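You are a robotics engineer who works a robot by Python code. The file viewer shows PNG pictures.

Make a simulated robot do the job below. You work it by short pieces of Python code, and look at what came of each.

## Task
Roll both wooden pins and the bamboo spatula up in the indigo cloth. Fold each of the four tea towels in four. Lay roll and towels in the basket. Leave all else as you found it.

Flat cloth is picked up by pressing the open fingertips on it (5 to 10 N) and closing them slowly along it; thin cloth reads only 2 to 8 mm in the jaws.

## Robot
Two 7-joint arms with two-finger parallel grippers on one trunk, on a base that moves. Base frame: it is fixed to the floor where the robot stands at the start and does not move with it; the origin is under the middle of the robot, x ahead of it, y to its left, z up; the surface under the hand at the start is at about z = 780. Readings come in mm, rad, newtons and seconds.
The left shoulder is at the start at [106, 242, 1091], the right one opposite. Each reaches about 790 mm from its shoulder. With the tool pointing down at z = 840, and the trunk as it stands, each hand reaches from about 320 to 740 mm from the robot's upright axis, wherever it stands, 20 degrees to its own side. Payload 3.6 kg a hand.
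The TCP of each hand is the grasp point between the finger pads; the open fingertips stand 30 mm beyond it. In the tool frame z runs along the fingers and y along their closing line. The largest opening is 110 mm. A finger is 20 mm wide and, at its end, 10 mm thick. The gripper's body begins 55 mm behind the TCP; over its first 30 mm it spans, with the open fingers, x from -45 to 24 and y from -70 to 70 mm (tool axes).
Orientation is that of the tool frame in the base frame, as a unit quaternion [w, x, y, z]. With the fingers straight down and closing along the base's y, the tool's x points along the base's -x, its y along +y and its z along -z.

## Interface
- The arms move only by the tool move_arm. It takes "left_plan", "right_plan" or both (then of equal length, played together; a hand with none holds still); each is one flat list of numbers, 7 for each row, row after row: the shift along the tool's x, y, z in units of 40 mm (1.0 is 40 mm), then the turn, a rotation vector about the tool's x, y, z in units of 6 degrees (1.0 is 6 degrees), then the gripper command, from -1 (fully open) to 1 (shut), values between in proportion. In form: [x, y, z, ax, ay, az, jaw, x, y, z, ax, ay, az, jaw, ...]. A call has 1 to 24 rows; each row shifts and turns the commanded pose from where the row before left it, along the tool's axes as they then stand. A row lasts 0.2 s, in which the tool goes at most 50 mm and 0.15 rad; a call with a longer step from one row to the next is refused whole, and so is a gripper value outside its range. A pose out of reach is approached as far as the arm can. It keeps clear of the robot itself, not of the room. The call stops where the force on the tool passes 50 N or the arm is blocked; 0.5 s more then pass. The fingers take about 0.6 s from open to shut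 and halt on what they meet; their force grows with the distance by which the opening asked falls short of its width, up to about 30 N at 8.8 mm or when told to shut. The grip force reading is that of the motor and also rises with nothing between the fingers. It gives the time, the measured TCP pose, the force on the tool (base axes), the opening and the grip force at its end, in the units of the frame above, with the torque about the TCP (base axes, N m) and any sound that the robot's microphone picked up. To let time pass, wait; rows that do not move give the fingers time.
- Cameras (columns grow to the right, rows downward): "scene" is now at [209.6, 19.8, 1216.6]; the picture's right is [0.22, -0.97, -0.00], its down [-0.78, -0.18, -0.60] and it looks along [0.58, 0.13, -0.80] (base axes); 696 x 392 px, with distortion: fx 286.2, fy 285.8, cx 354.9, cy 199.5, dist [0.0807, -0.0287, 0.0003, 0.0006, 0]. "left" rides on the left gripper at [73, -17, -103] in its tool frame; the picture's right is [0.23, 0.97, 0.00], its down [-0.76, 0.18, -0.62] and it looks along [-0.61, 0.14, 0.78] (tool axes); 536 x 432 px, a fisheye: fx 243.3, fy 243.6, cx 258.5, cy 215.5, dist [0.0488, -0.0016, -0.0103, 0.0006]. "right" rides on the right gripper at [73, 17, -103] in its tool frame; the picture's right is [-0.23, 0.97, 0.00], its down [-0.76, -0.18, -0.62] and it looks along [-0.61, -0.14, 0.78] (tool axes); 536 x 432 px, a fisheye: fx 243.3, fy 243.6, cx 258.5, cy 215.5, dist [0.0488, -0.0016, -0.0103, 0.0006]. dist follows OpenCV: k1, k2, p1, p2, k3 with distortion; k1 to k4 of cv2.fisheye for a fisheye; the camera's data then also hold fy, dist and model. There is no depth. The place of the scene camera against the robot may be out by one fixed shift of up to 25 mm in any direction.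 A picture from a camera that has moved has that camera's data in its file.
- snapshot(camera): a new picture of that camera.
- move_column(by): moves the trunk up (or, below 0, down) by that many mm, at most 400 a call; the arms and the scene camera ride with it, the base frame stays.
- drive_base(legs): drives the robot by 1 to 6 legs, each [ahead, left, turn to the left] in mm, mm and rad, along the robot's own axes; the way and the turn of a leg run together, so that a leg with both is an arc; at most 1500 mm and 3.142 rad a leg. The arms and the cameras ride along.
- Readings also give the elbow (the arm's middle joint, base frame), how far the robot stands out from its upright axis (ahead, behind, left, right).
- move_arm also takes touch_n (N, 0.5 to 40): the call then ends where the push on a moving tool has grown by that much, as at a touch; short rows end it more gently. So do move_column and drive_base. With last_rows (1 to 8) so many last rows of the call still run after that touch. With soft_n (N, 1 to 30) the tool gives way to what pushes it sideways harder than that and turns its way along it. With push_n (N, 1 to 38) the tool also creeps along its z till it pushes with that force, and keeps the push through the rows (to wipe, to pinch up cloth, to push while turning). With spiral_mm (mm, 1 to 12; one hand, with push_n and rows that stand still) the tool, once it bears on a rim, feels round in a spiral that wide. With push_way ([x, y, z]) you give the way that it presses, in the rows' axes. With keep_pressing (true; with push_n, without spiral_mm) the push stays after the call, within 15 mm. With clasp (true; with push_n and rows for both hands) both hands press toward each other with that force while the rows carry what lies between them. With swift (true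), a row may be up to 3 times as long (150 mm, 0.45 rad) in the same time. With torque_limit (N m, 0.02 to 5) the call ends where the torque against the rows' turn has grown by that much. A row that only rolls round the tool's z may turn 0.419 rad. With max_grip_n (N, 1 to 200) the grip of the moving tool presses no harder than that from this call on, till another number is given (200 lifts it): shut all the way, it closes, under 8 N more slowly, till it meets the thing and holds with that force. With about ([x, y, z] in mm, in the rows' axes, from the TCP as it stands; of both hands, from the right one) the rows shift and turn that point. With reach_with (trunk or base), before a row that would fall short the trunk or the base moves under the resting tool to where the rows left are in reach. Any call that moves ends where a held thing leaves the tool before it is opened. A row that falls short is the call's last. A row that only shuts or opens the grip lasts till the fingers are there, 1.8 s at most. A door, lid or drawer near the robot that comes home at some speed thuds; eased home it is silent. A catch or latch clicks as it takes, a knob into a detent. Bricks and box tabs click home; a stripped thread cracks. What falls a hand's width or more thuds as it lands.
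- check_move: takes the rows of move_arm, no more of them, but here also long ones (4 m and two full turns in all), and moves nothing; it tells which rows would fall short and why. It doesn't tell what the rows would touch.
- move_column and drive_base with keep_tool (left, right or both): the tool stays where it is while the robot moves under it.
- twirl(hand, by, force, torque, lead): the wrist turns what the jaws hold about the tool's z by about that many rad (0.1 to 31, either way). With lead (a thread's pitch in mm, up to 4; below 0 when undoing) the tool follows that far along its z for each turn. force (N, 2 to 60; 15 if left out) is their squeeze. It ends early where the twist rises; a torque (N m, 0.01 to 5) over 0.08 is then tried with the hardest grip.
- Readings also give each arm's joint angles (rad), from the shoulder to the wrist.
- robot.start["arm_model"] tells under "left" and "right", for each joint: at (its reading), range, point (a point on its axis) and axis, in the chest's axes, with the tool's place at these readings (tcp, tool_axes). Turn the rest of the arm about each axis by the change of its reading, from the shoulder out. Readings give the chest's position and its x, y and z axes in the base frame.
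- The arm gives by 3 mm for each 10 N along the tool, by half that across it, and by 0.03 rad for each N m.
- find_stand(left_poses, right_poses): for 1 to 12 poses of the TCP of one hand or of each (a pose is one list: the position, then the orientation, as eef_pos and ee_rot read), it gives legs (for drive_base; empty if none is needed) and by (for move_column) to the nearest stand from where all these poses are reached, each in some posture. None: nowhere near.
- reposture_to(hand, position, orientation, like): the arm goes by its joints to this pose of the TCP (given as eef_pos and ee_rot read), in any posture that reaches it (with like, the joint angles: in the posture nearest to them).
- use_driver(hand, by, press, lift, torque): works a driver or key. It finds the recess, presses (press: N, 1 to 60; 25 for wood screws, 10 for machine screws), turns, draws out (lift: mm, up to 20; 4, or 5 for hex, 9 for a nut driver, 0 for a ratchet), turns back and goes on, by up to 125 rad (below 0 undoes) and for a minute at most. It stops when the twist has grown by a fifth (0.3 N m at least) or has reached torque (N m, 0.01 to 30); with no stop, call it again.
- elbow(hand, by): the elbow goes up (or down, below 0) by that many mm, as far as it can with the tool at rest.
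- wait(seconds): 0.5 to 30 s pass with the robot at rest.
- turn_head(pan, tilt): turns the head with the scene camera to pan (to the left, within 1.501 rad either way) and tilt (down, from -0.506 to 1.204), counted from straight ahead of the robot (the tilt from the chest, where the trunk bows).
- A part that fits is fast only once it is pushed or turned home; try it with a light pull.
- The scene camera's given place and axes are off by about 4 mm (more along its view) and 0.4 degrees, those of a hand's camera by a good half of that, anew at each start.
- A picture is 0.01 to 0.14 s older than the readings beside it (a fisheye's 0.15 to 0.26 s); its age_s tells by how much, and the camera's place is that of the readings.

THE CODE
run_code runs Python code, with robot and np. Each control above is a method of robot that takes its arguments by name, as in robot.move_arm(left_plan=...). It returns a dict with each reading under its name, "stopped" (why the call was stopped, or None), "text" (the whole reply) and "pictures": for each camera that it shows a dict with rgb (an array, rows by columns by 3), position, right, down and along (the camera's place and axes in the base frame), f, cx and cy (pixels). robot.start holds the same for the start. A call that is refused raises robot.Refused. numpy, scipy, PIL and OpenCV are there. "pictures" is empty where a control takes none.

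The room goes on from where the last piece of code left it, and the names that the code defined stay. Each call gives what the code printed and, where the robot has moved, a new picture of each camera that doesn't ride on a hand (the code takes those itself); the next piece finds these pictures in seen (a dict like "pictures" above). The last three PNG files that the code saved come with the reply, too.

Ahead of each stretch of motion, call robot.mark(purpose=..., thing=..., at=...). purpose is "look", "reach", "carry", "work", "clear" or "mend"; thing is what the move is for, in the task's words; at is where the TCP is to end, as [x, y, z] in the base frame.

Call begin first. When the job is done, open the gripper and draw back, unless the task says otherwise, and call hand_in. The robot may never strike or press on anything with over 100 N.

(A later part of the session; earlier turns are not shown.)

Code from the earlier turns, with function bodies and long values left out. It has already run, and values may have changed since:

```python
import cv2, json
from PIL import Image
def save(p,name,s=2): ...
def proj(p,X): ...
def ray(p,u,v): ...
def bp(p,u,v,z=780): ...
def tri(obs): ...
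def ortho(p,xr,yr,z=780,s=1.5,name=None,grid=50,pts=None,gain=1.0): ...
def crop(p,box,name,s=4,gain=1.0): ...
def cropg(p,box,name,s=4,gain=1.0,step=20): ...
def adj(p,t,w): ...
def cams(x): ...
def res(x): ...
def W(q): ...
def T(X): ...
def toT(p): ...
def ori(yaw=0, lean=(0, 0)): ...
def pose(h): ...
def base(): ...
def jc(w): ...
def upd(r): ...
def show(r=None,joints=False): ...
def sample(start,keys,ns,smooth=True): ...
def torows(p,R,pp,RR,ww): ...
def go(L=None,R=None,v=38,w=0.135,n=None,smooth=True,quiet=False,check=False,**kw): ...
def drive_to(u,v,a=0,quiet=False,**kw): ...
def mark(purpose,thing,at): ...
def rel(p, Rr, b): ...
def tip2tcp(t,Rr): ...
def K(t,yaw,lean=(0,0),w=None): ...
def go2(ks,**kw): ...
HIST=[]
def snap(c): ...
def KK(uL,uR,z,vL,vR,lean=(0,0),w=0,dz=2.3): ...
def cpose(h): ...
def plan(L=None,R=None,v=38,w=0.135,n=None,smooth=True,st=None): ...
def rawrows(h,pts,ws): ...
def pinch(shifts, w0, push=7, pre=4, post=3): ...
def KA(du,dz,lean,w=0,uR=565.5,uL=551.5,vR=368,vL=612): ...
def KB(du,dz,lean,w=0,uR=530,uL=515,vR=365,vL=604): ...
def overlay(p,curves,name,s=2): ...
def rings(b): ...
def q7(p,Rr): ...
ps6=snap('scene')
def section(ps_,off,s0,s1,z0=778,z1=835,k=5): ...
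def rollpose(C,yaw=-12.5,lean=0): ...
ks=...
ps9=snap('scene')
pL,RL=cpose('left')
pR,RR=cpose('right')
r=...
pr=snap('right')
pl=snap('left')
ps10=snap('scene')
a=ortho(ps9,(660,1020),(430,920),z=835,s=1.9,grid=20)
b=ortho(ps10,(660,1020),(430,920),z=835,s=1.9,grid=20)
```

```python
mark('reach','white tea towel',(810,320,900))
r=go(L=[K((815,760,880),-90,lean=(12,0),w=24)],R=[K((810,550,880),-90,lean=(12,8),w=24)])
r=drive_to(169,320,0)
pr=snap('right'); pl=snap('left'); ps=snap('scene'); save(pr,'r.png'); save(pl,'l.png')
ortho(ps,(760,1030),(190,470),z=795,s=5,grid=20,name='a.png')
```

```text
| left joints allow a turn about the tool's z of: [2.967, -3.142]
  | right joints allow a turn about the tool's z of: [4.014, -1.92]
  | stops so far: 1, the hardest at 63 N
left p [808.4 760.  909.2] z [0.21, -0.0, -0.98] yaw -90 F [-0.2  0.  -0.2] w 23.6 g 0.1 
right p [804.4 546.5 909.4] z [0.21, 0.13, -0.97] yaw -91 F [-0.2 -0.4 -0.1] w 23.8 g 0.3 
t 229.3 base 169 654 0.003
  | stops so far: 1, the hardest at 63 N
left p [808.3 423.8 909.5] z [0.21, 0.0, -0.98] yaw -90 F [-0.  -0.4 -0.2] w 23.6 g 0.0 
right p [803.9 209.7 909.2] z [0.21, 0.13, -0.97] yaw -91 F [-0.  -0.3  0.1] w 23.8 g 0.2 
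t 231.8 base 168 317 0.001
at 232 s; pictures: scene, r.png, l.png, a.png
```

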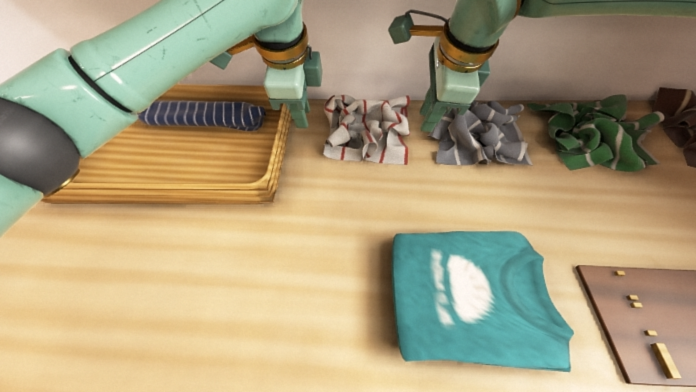

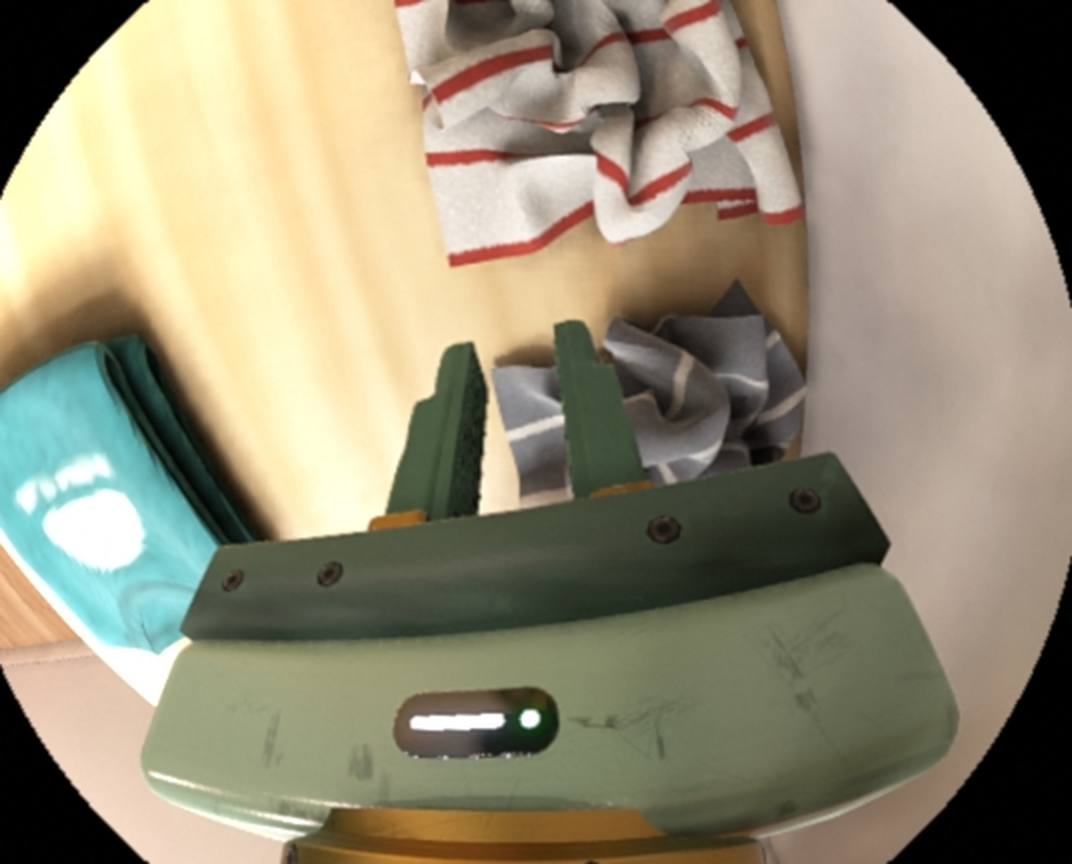

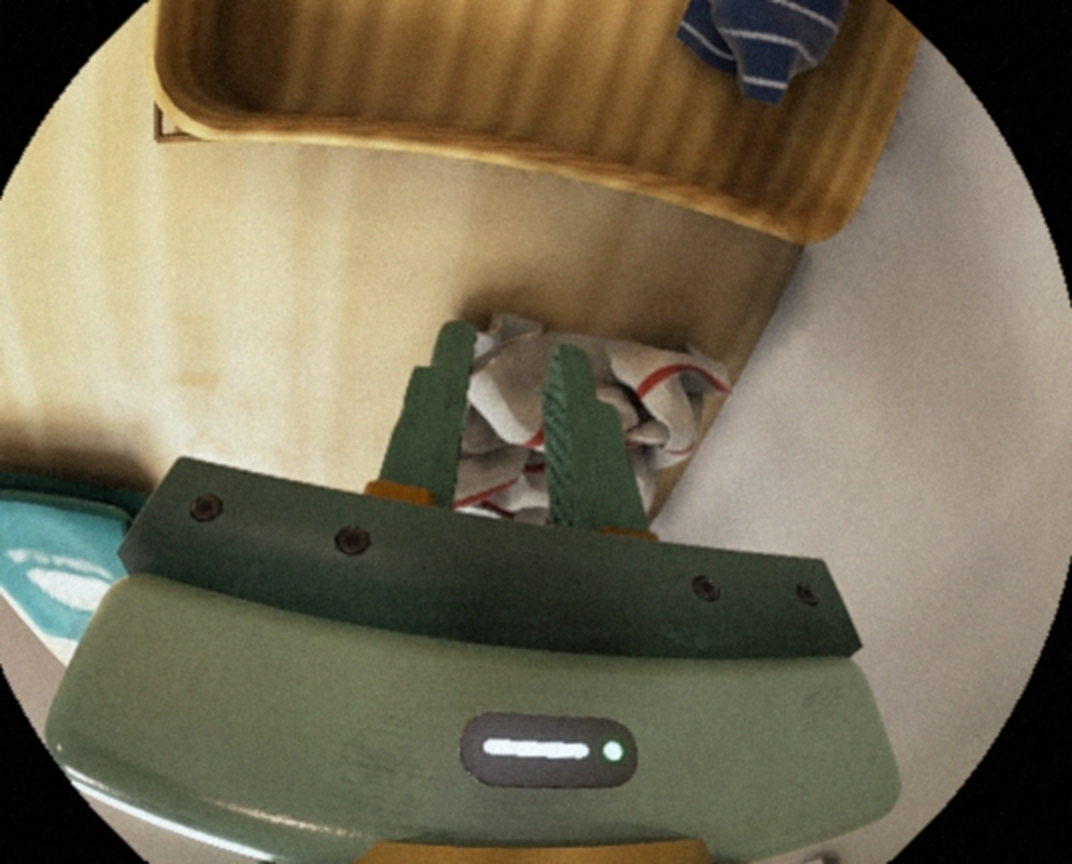

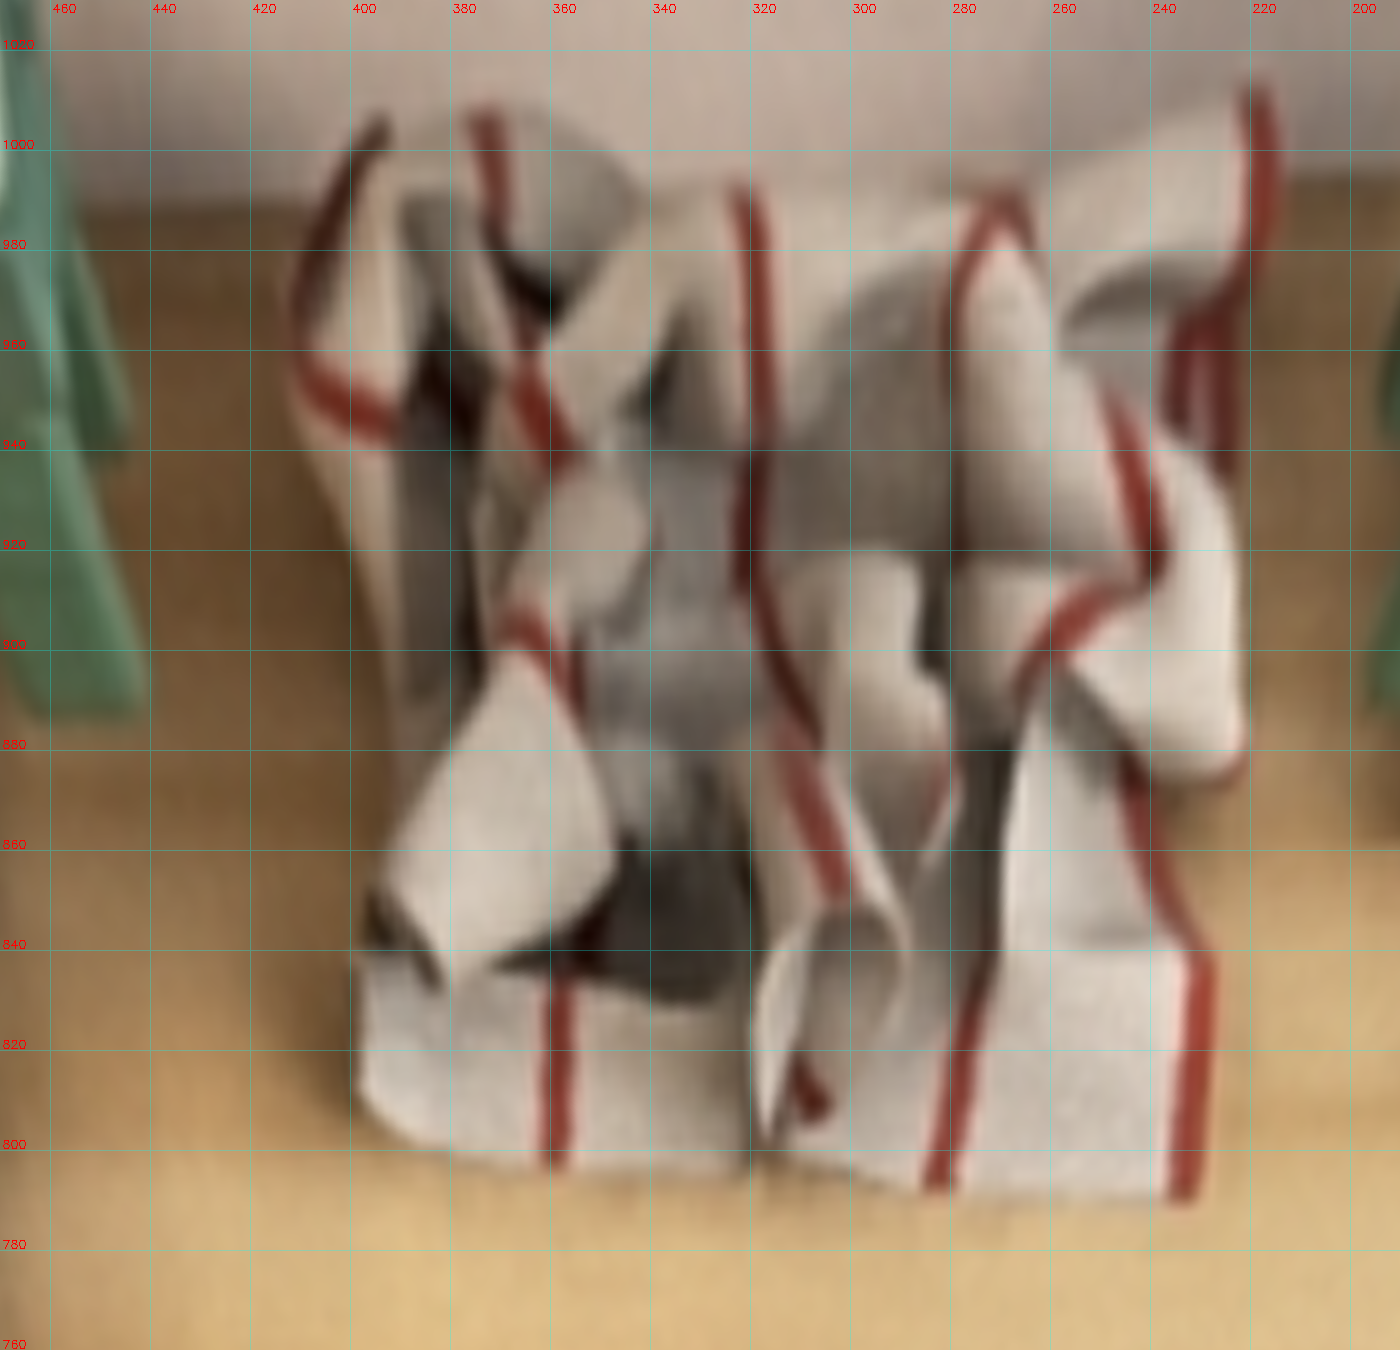

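```python
def zoom(p,X,r=35,s=10,gain=1.2,pts=None):
    c=proj(p,np.array(X,float)); x0,y0=int(c[0]-r),int(c[1]-r)
    a=np.pad(p['rgb'],((200,200),(200,200),(0,0)))[y0+200:y0+200+2*r,x0+200:x0+200+2*r]
    a=(255*(a/255.)**(1/gain)).astype(np.uint8)
    im=cv2.resize(np.ascontiguousarray(a),None,fx=s,fy=s,interpolation=cv2.INTER_CUBIC)
    for u in range((x0//10+1)*10,x0+2*r,10):
        k=int((u-x0+0.5)*s); cv2.line(im,(k,0),(k,8),(0,0,255),1); cv2.putText(im,str(u),(k+2,18),0,0.4,(0,0,255),1)
    for v in range((y0//10+1)*10,y0+2*r,10):
        k=int((v-y0+0.5)*s); cv2.line(im,(0,k),(8,k),(0,0,255),1); cv2.putText(im,str(v),(10,k+4),0,0.4,(0,0,255),1)
    for q in (pts or []):
        k=proj(p,np.array(q,float)); cv2.circle(im,(int((k[0]-x0+0.5)*s),int((k[1]-y0+0.5)*s)),5,(255,0,255),1)
    return im
def grid(ims,name,nc=3):
    while len(ims)%nc: ims=ims+[0*ims[0]]
    Image.fromarray(np.vstack([np.hstack(ims[i:i+nc]) for i in range(0,len(ims),nc)])).save(name)
X=(815,395,795)
grid([zoom(ps,X,25,12),zoom(ps10,X,25,12),zoom(pl,X,50,6,1.6),zoom(HIST[19][2],X,30,10),zoom(HIST[34][2],X,30,10),zoom(ps6,X,25,12)],'a.png')
```

```text
Traceback (most recent call last):
  File "code85", line 17, in <module>
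    grid([zoom(ps,X,25,12),zoom(ps10,X,25,12),zoom(pl,X,50,6,1.6),zoom(HIST[19][2],X,30,10),zoom(HIST[34][2],X,30,10),zoom(ps6,X,25,12)],'a.png')
                                                                                            ~~~~^^^^^^^^^^^^^^^^^^^^^
  File "code85", line 5, in zoom
    im=cv2.resize(np.ascontiguousarray(a),None,fx=s,fy=s,interpolation=cv2.INTER_CUBIC)
cv2.error: OpenCV(4.12.0) /io/opencv/modules/imgproc/src/resize.cpp:4208: error: (-215:Assertion failed) !ssize.empty() in function 'resize'
at 232 s; pictures: none, as the robot has not moved
```

```python
grid([zoom(ps,X,25,12),zoom(ps10,X,25,12),zoom(pl,X,50,6,1.6),zoom(HIST[19][2],X,30,10),zoom(HIST[63][2],X,30,10),zoom(ps6,X,25,12)],'a.png')
```

```text
at 232 s; pictures: a.png
```

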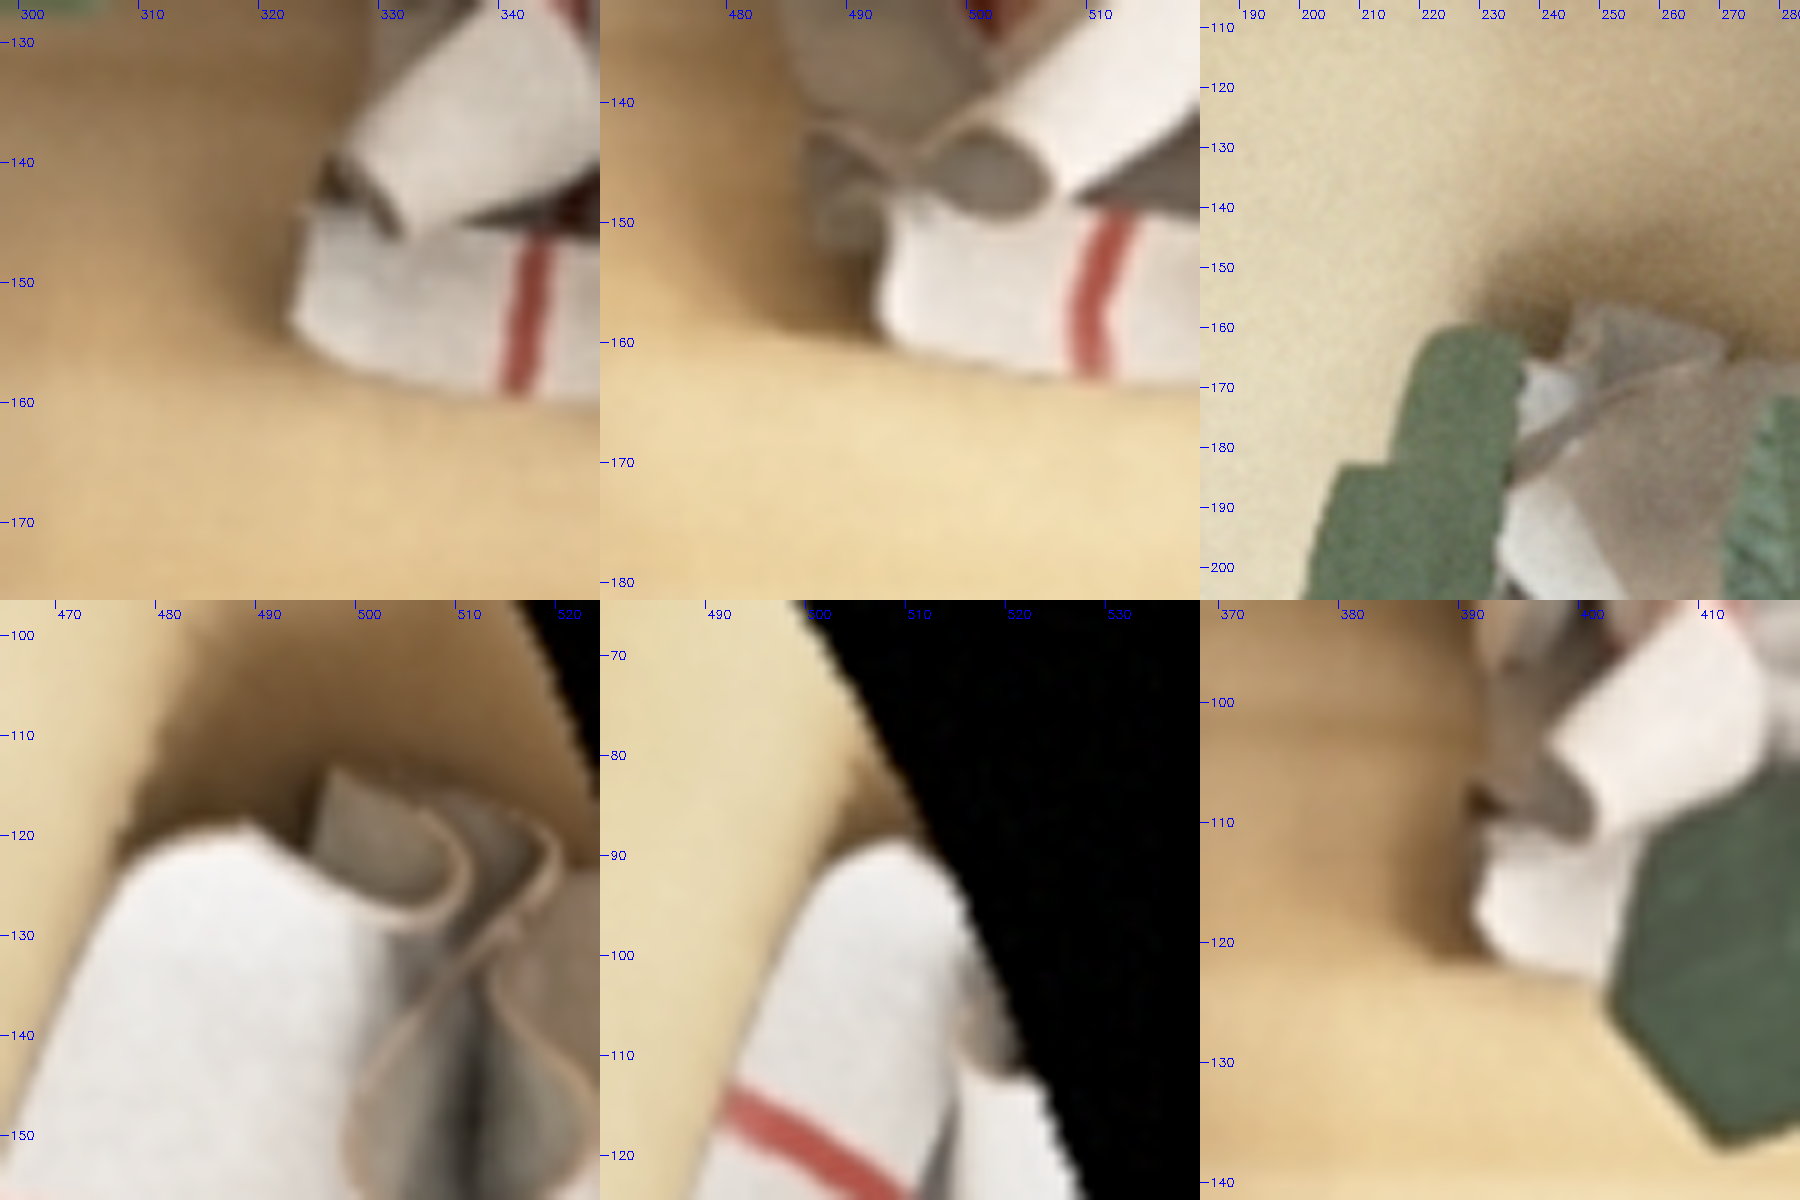

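```python
H19=HIST[19][2]
print('corner',tri([(H19,489,118.5),(ps,323.3,144),(ps10,493,148),(ps6,391.5,110.5),(pl,238,166)]))
print('fold',tri([(H19,497,113),(ps10,487,152.5),(pl,246,156)]))
print('stripe near',tri([(H19,463,158),(ps,341.5,160),(ps10,510.5,163.5)]))
print('bend',tri([(H19,477,123),(ps,324,155.5),(ps10,494,160),(ps6,393,120)]))
grid([zoom(pr,(800,232,782),40,8),zoom(ps,(800,232,782),20,16)],'a.png',nc=2)
ortho(pr,(760,900),(190,330),z=781,s=6,grid=10,name='b.png')
cropg(H19,(420,90,536,260),'c.png',s=7,step=10)
```

```text
corner (array([818.8, 399.2, 806.7]), [17.165448971746443, 5.488896554094246, 8.493883724410802, 4.853475131933888, 7.043211092053084])
fold (array([828.5, 401.2, 789.4]), [4.986306851832418, 6.2581519771877225, 6.200293134781252])
stripe near (array([812.4, 361. , 777.1]), [3.4727728931404585, 0.2903202029277096, 3.722509924428954])
bend (array([809.7, 396.1, 789.9]), [6.508001034408259, 0.6967022413969061, 2.8216184790419887, 3.063666193950364])
at 232 s; pictures: a.png, b.png, c.png
```

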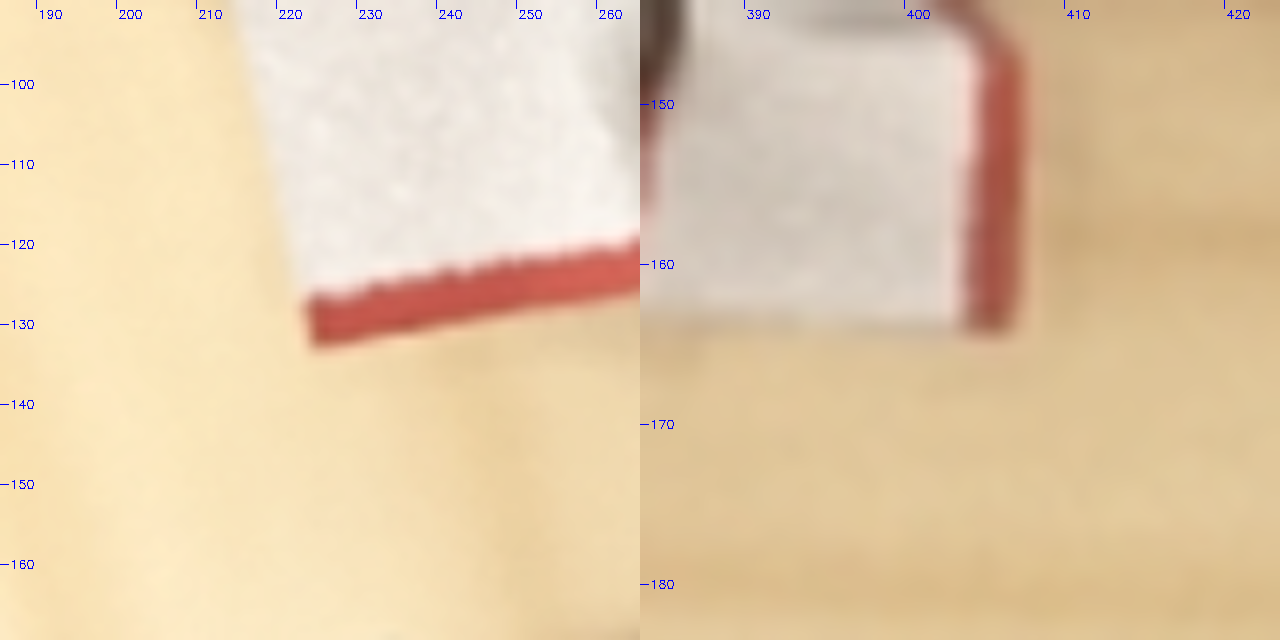

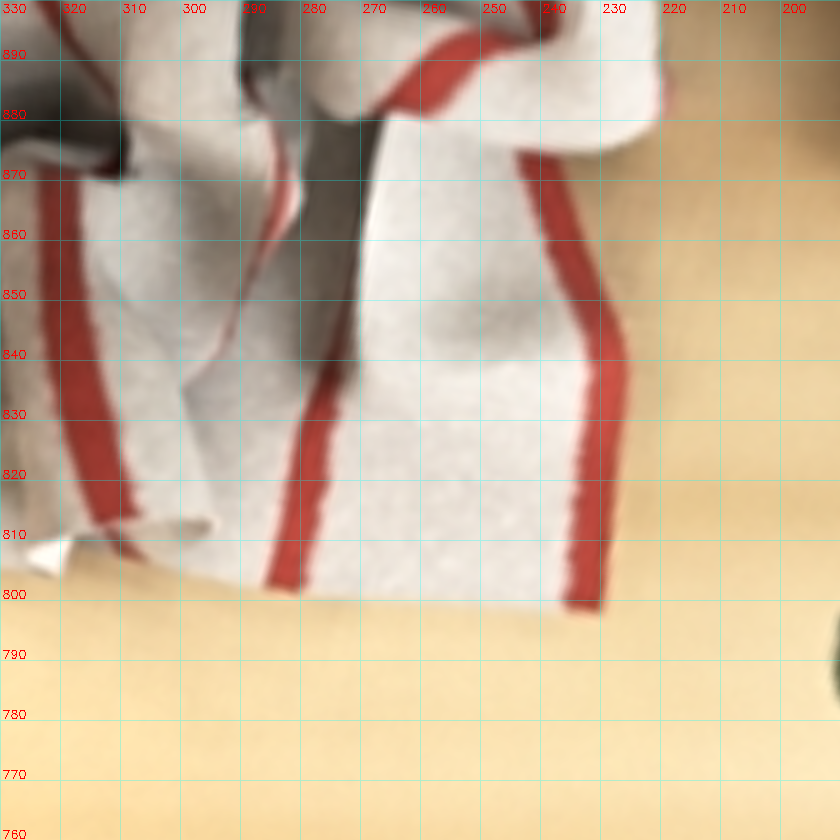

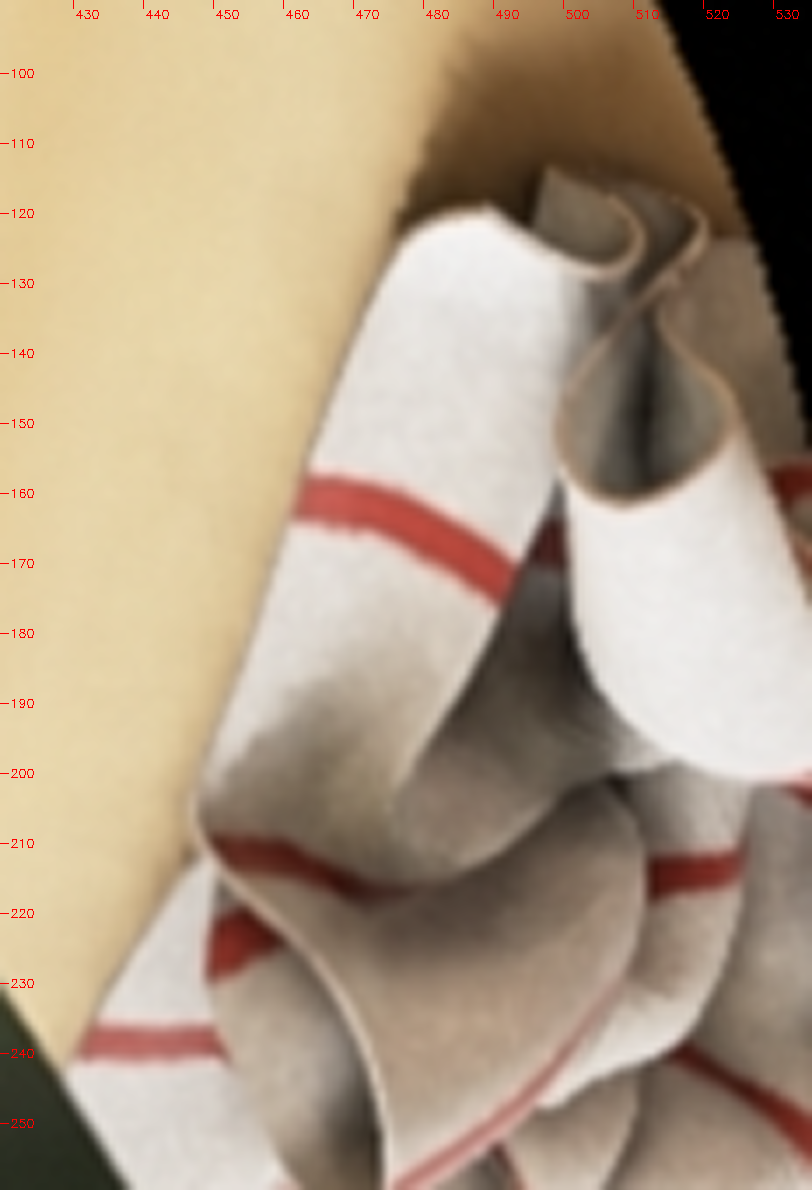

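```python
kR=K((813.5,241.5,784),-92,w=20)
L=[K((808,425,868),-45,lean=(6,-3),w=30),K((803,418,850),0,lean=(0,-8),w=34)]; R=[K((812,232,825),-92,lean=(4,3),w=20),kR]
go(L=L,R=R,check=True)
mark('reach','white tea towel',kR[0])
r=go(L=L,R=R,v=[36,20])
pinch({'right':[0,0,0]},20)
pr=snap('right'); pl=snap('left'); ps=snap('scene'); save(pr,'r.png'); save(pl,'l.png')
grid([zoom(pl,(815,398,800),60,7,1.4,pts=[(816,400,805),(810,396,790),(828,401,789)]),zoom(pr,(813,241,785),60,7)],'a.png',nc=2)
```

```text
12 rows: every row is in reach
  | left joints allow a turn about the tool's z of: [4.538, -1.745]
  | right joints allow a turn about the tool's z of: [4.189, -1.745]
  | stops so far: 1, the hardest at 63 N
left p [803.1 422.5 879.6] z [0.0, -0.14, -0.99] yaw 0 F [-0.4  0.3 -0.3] w 32.4 g 0.1 
right p [813.2 240.7 814.4] z [0.0, 0.0, -1.0] yaw -92 F [-0.5  0.1 -0.1] w 20.8 g 0.0 
t 235.2 base 168 317 0.003
  | right joints allow a turn about the tool's z of: [4.189, -1.745]
  | stops so far: 1, the hardest at 63 N
left p [802.7 422.7 879.9] z [0.0, -0.14, -0.99] yaw 0 F [-0.1  0.2 -0.2] w 32.4 g 0.1 
right p [813.6 241.5 812.2] z [0.0, 0.0, -1.0] yaw -92 F [-0.3  0.3  8. ] w 0.0 g 23.3 
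t 238.2 base 168 317 0.003
at 238 s; pictures: scene, r.png, l.png, a.png
```

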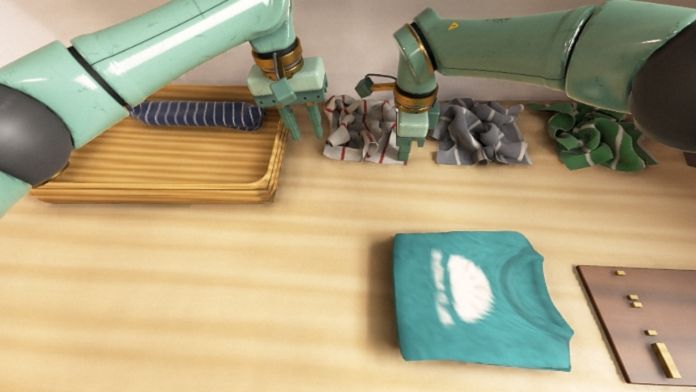

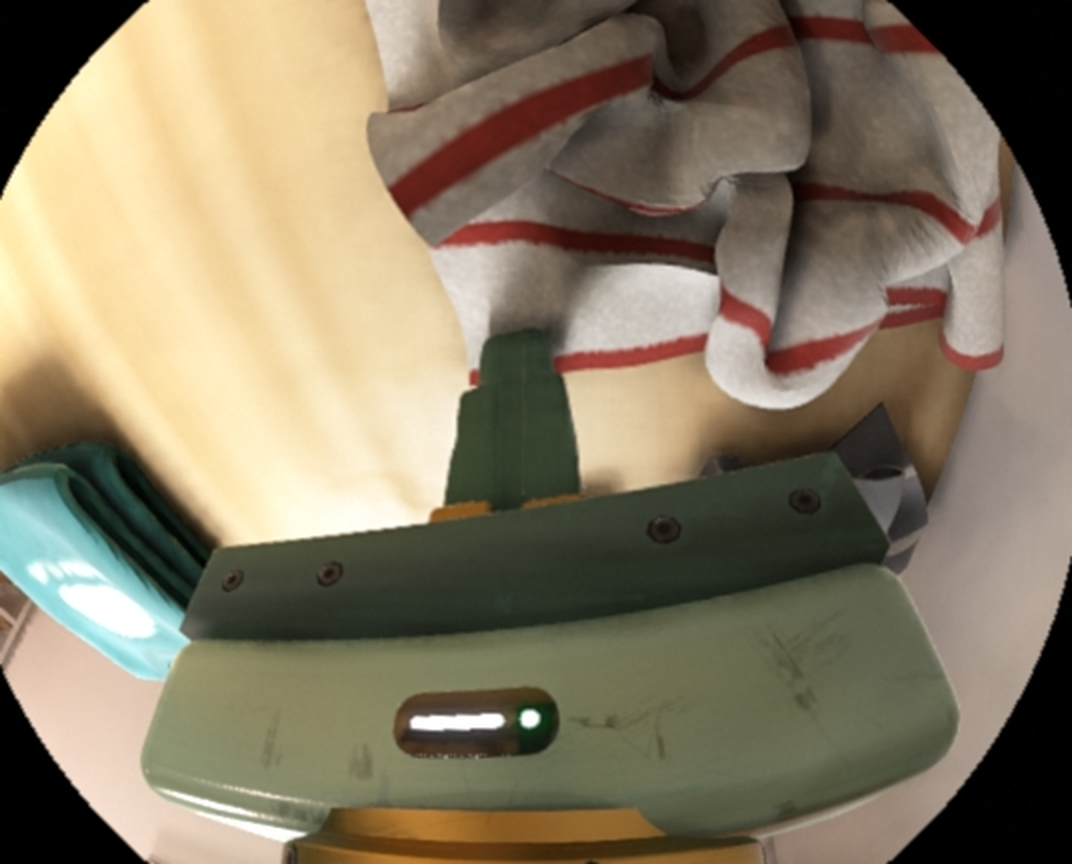

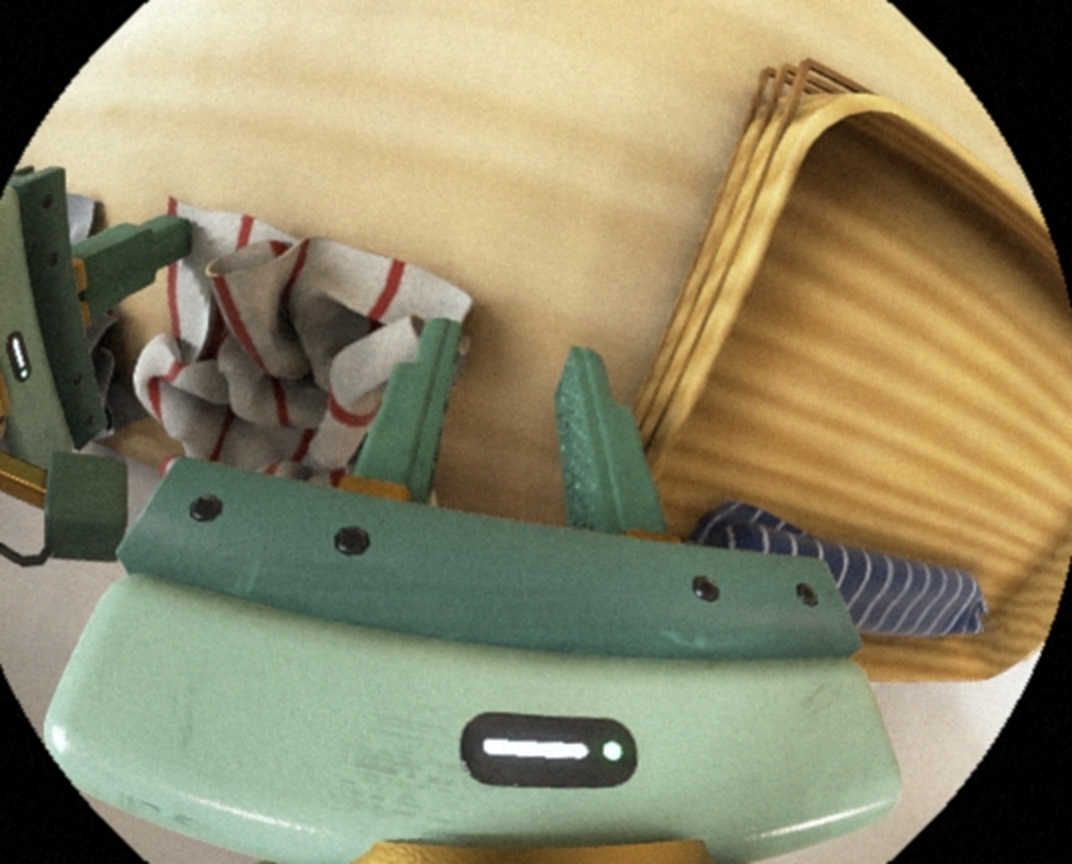

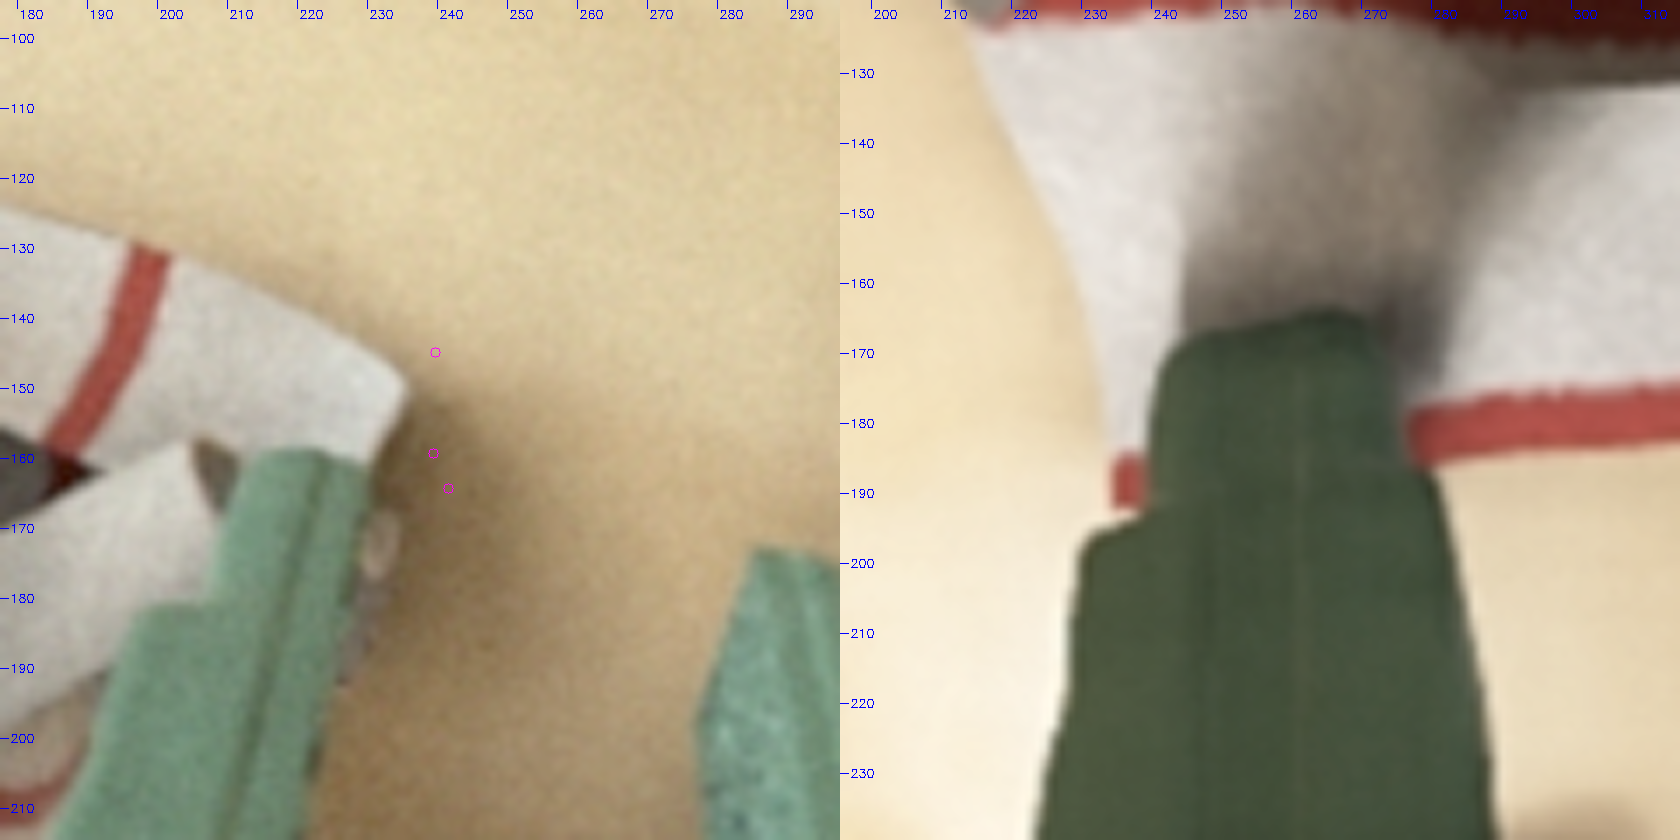

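```python
print([np.round(proj(pl,np.array(q,float)),1).tolist() for q in [(816,400,805),(810,396,790),(828,401,789)]])
Lp=[h[2] for h in HIST if h[0]=='left'][-2]
print(tri([(pl,235.5,150),(ps,323.3,144)]), tri([(pl,235.5,150),(H19,489,118.5)]), tri([(pl,235.5,150),(ps10,493,148)]))
print(tri([(pl,235.5,150),(ps,322.7,153)]), tri([(pl,235.5,150),(ps10,492.7,157)]))
for z in (783,790,797,805): print(z,bp(pl,235.5,150,z),bp(pl,199,130,z),bp(pl,205,158,z))
grid([zoom(ps,(815,395,795),25,16),zoom(pl,(825,385,795),50,8,1.4)],'a.png',nc=2)
```

```text
[[239.4, 159.3], [239.8, 144.9], [241.6, 164.3]]
(array([800. , 396.3, 829.2]), [2.8822649157501536, 2.8822649157503535]) (array([819.1, 394.8, 783.5]), [2.4993146859608344, 2.499314685960816]) (array([807.5, 404. , 821.2]), [8.436258077192635, 8.436258077192694])
(array([809.5, 396.8, 800. ]), [2.518633063227868, 2.518633063227792]) (array([817. , 395.8, 791.9]), [3.1182180388694802, 3.1182180388695455])
783 [818.7 392.3 783. ] [808.3 356.3 783. ] [834.2 365.3 783. ]
790 [815.6 393.3 790. ] [805.5 358.5 790. ] [830.6 367.3 790. ]
797 [812.5 394.2 797. ] [802.8 360.8 797. ] [826.9 369.2 797. ]
805 [809.  395.4 805. ] [799.7 363.3 805. ] [822.8 371.4 805. ]
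at 238 s; pictures: a.png
```

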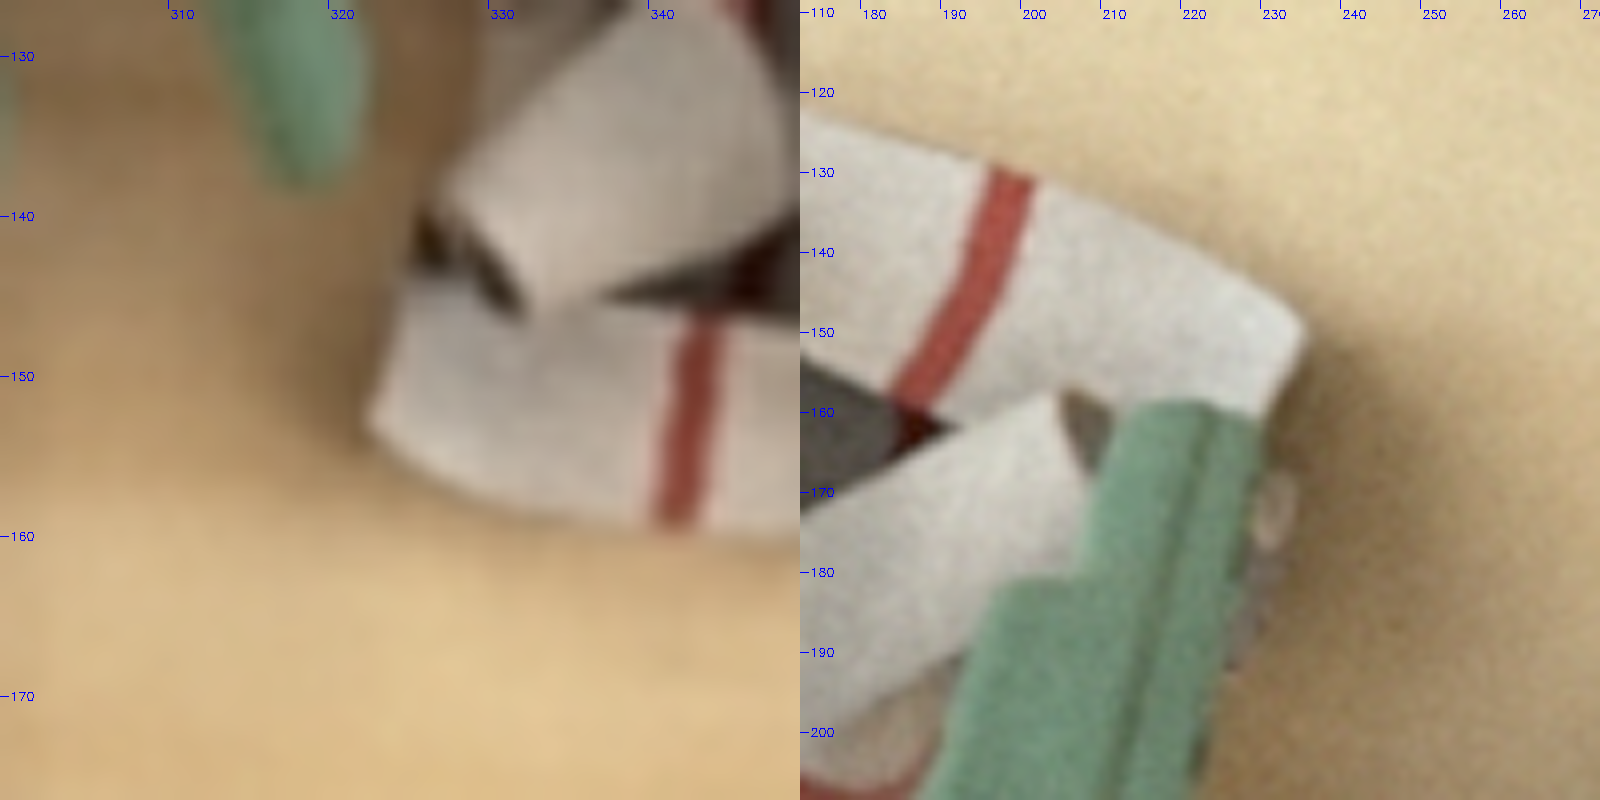

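```python
kR=K((819,239,784),-92,w=36)
mark('mend','white tea towel',kR[0])
r=go(R=[K((814,241,789),-92,w=0),K((818,239,789),-92,w=36),kR],n=[1,2,1],quiet=True)
pinch({'right':[0,0,0]},36,push=8,pre=3,post=2)
pr=snap('right'); save(pr,'r.png')
```

```text
| right joints allow a turn about the tool's z of: [4.189, -1.745]
  | stops so far: 1, the hardest at 63 N
left p [802.2 422.7 880.1] z [0.0, -0.14, -0.99] yaw 0 F [-0.5  0.2 -0.1] w 32.4 g 0.1 
right p [819.3 238.9 812.1] z [-0.0, -0.0, -1.0] yaw -92 F [-1.1  0.5  9. ] w 2.4 g 30.1 
t 250.2 base 168 317 0.001
at 250 s; pictures: scene, r.png
```

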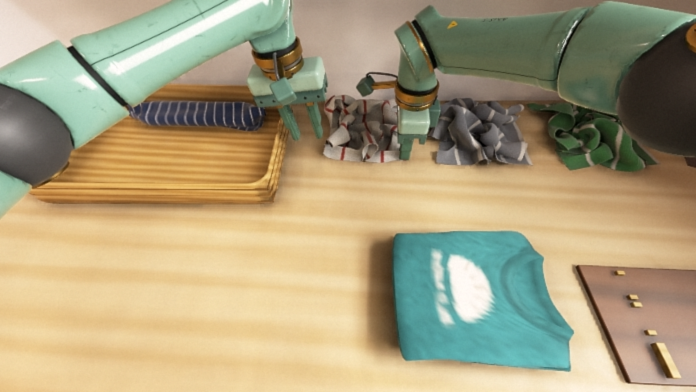

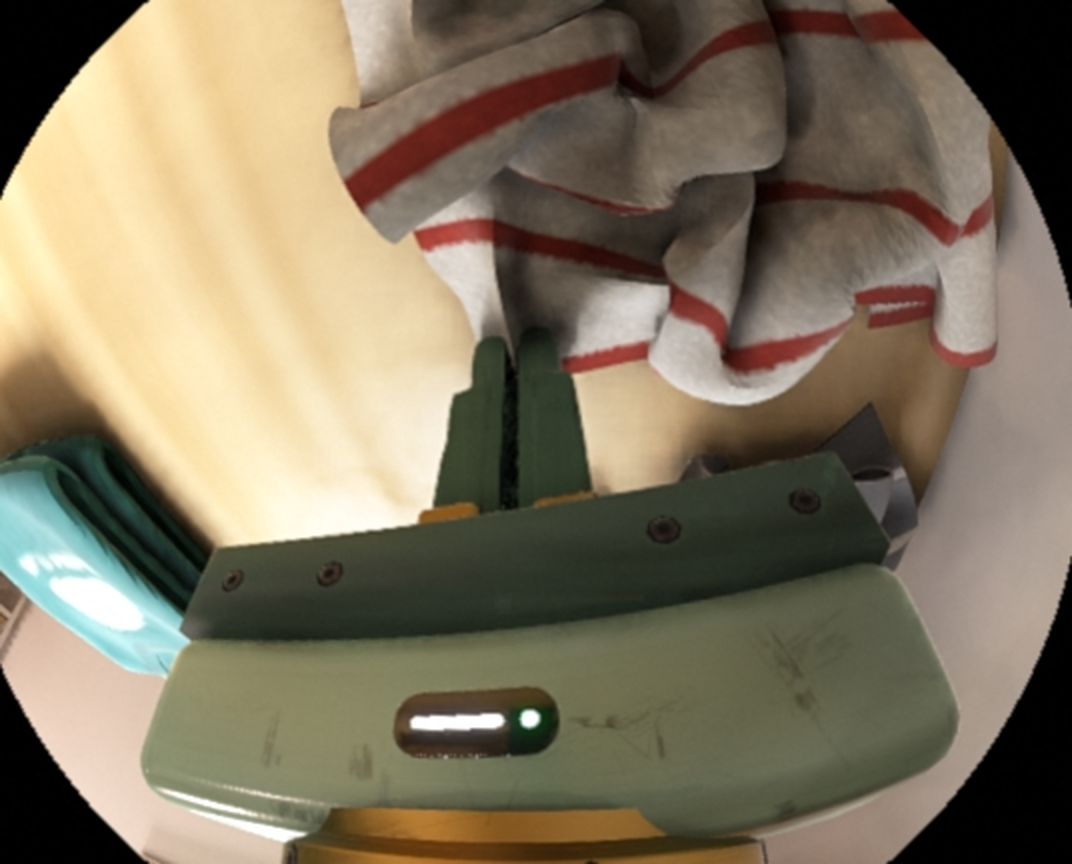

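```python
mark('reach','white tea towel',K((812,388,785),0)[0])
r=go(L=[K((804,412,845),0,lean=(0,-6),w=30),K((808,392,822),0,lean=(0,-2),w=28)],R=[K((816,218,798),-92,lean=(0,5)),K((814,200,806),-92,lean=(0,10))],v=16)
pl=snap('left'); ps=snap('scene'); save(pl,'l.png')
ortho(pl,(770,870),(330,440),z=790,s=8,grid=10,name='a.png',gain=1.3)
```

```text
| left joints allow a turn about the tool's z of: [4.363, -1.745]
  | right joints allow a turn about the tool's z of: [4.189, -1.571]
  | stops so far: 1, the hardest at 63 N
left p [808.5 393.1 851.4] z [-0.0, -0.04, -1.0] yaw 0 F [ 0.   0.2 -0.6] w 29.6 g 0.1 
right p [813.2 194.7 835.5] z [-0.0, 0.18, -0.98] yaw -92 F [0.  0.4 0. ] w 2.4 g 30.0 
t 251.7 base 168 317 0.003
at 252 s; pictures: scene, l.png, a.png
```

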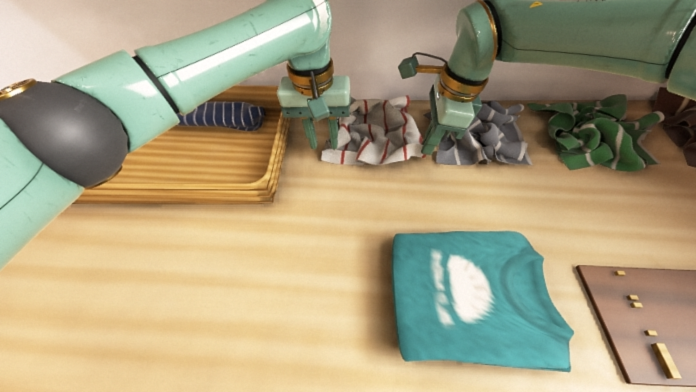

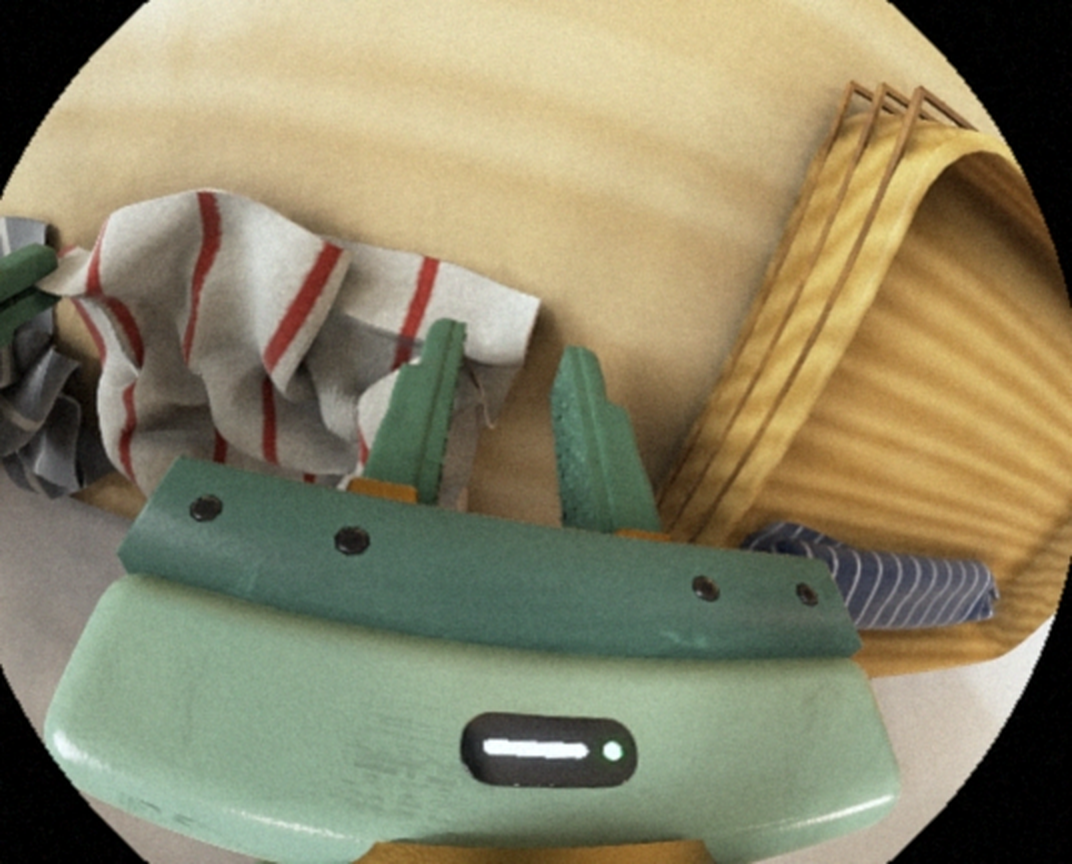

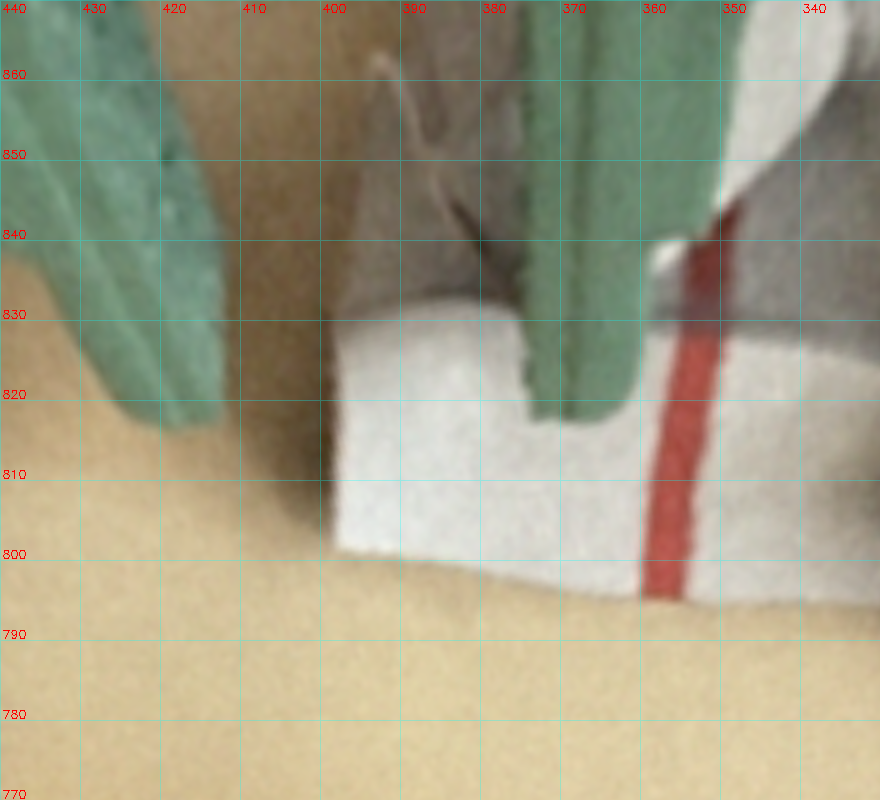

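```python
kL=K((813,382,786),0,w=34)
r=go(L=[K((812,384,800),0,w=34),kL],v=[22,14],quiet=True)
pinch({'left':[0,3,0]},34,push=8,pre=3,post=2)
pl=snap('left'); save(pl,'l.png')
```

```text
| left joints allow a turn about the tool's z of: [4.363, -1.745]
  | stops so far: 1, the hardest at 63 N
left p [813.2 383.4 817.6] z [0.01, -0.01, -1.0] yaw 0 F [ 0.2 -1.8  9.4] w 0.0 g 23.8 
right p [812.6 194.  836.1] z [-0.0, 0.18, -0.98] yaw -92 F [ 0.   0.1 -0.1] w 2.4 g 30.1 
t 255.7 base 168 317 0.003
at 256 s; pictures: scene, l.png
```

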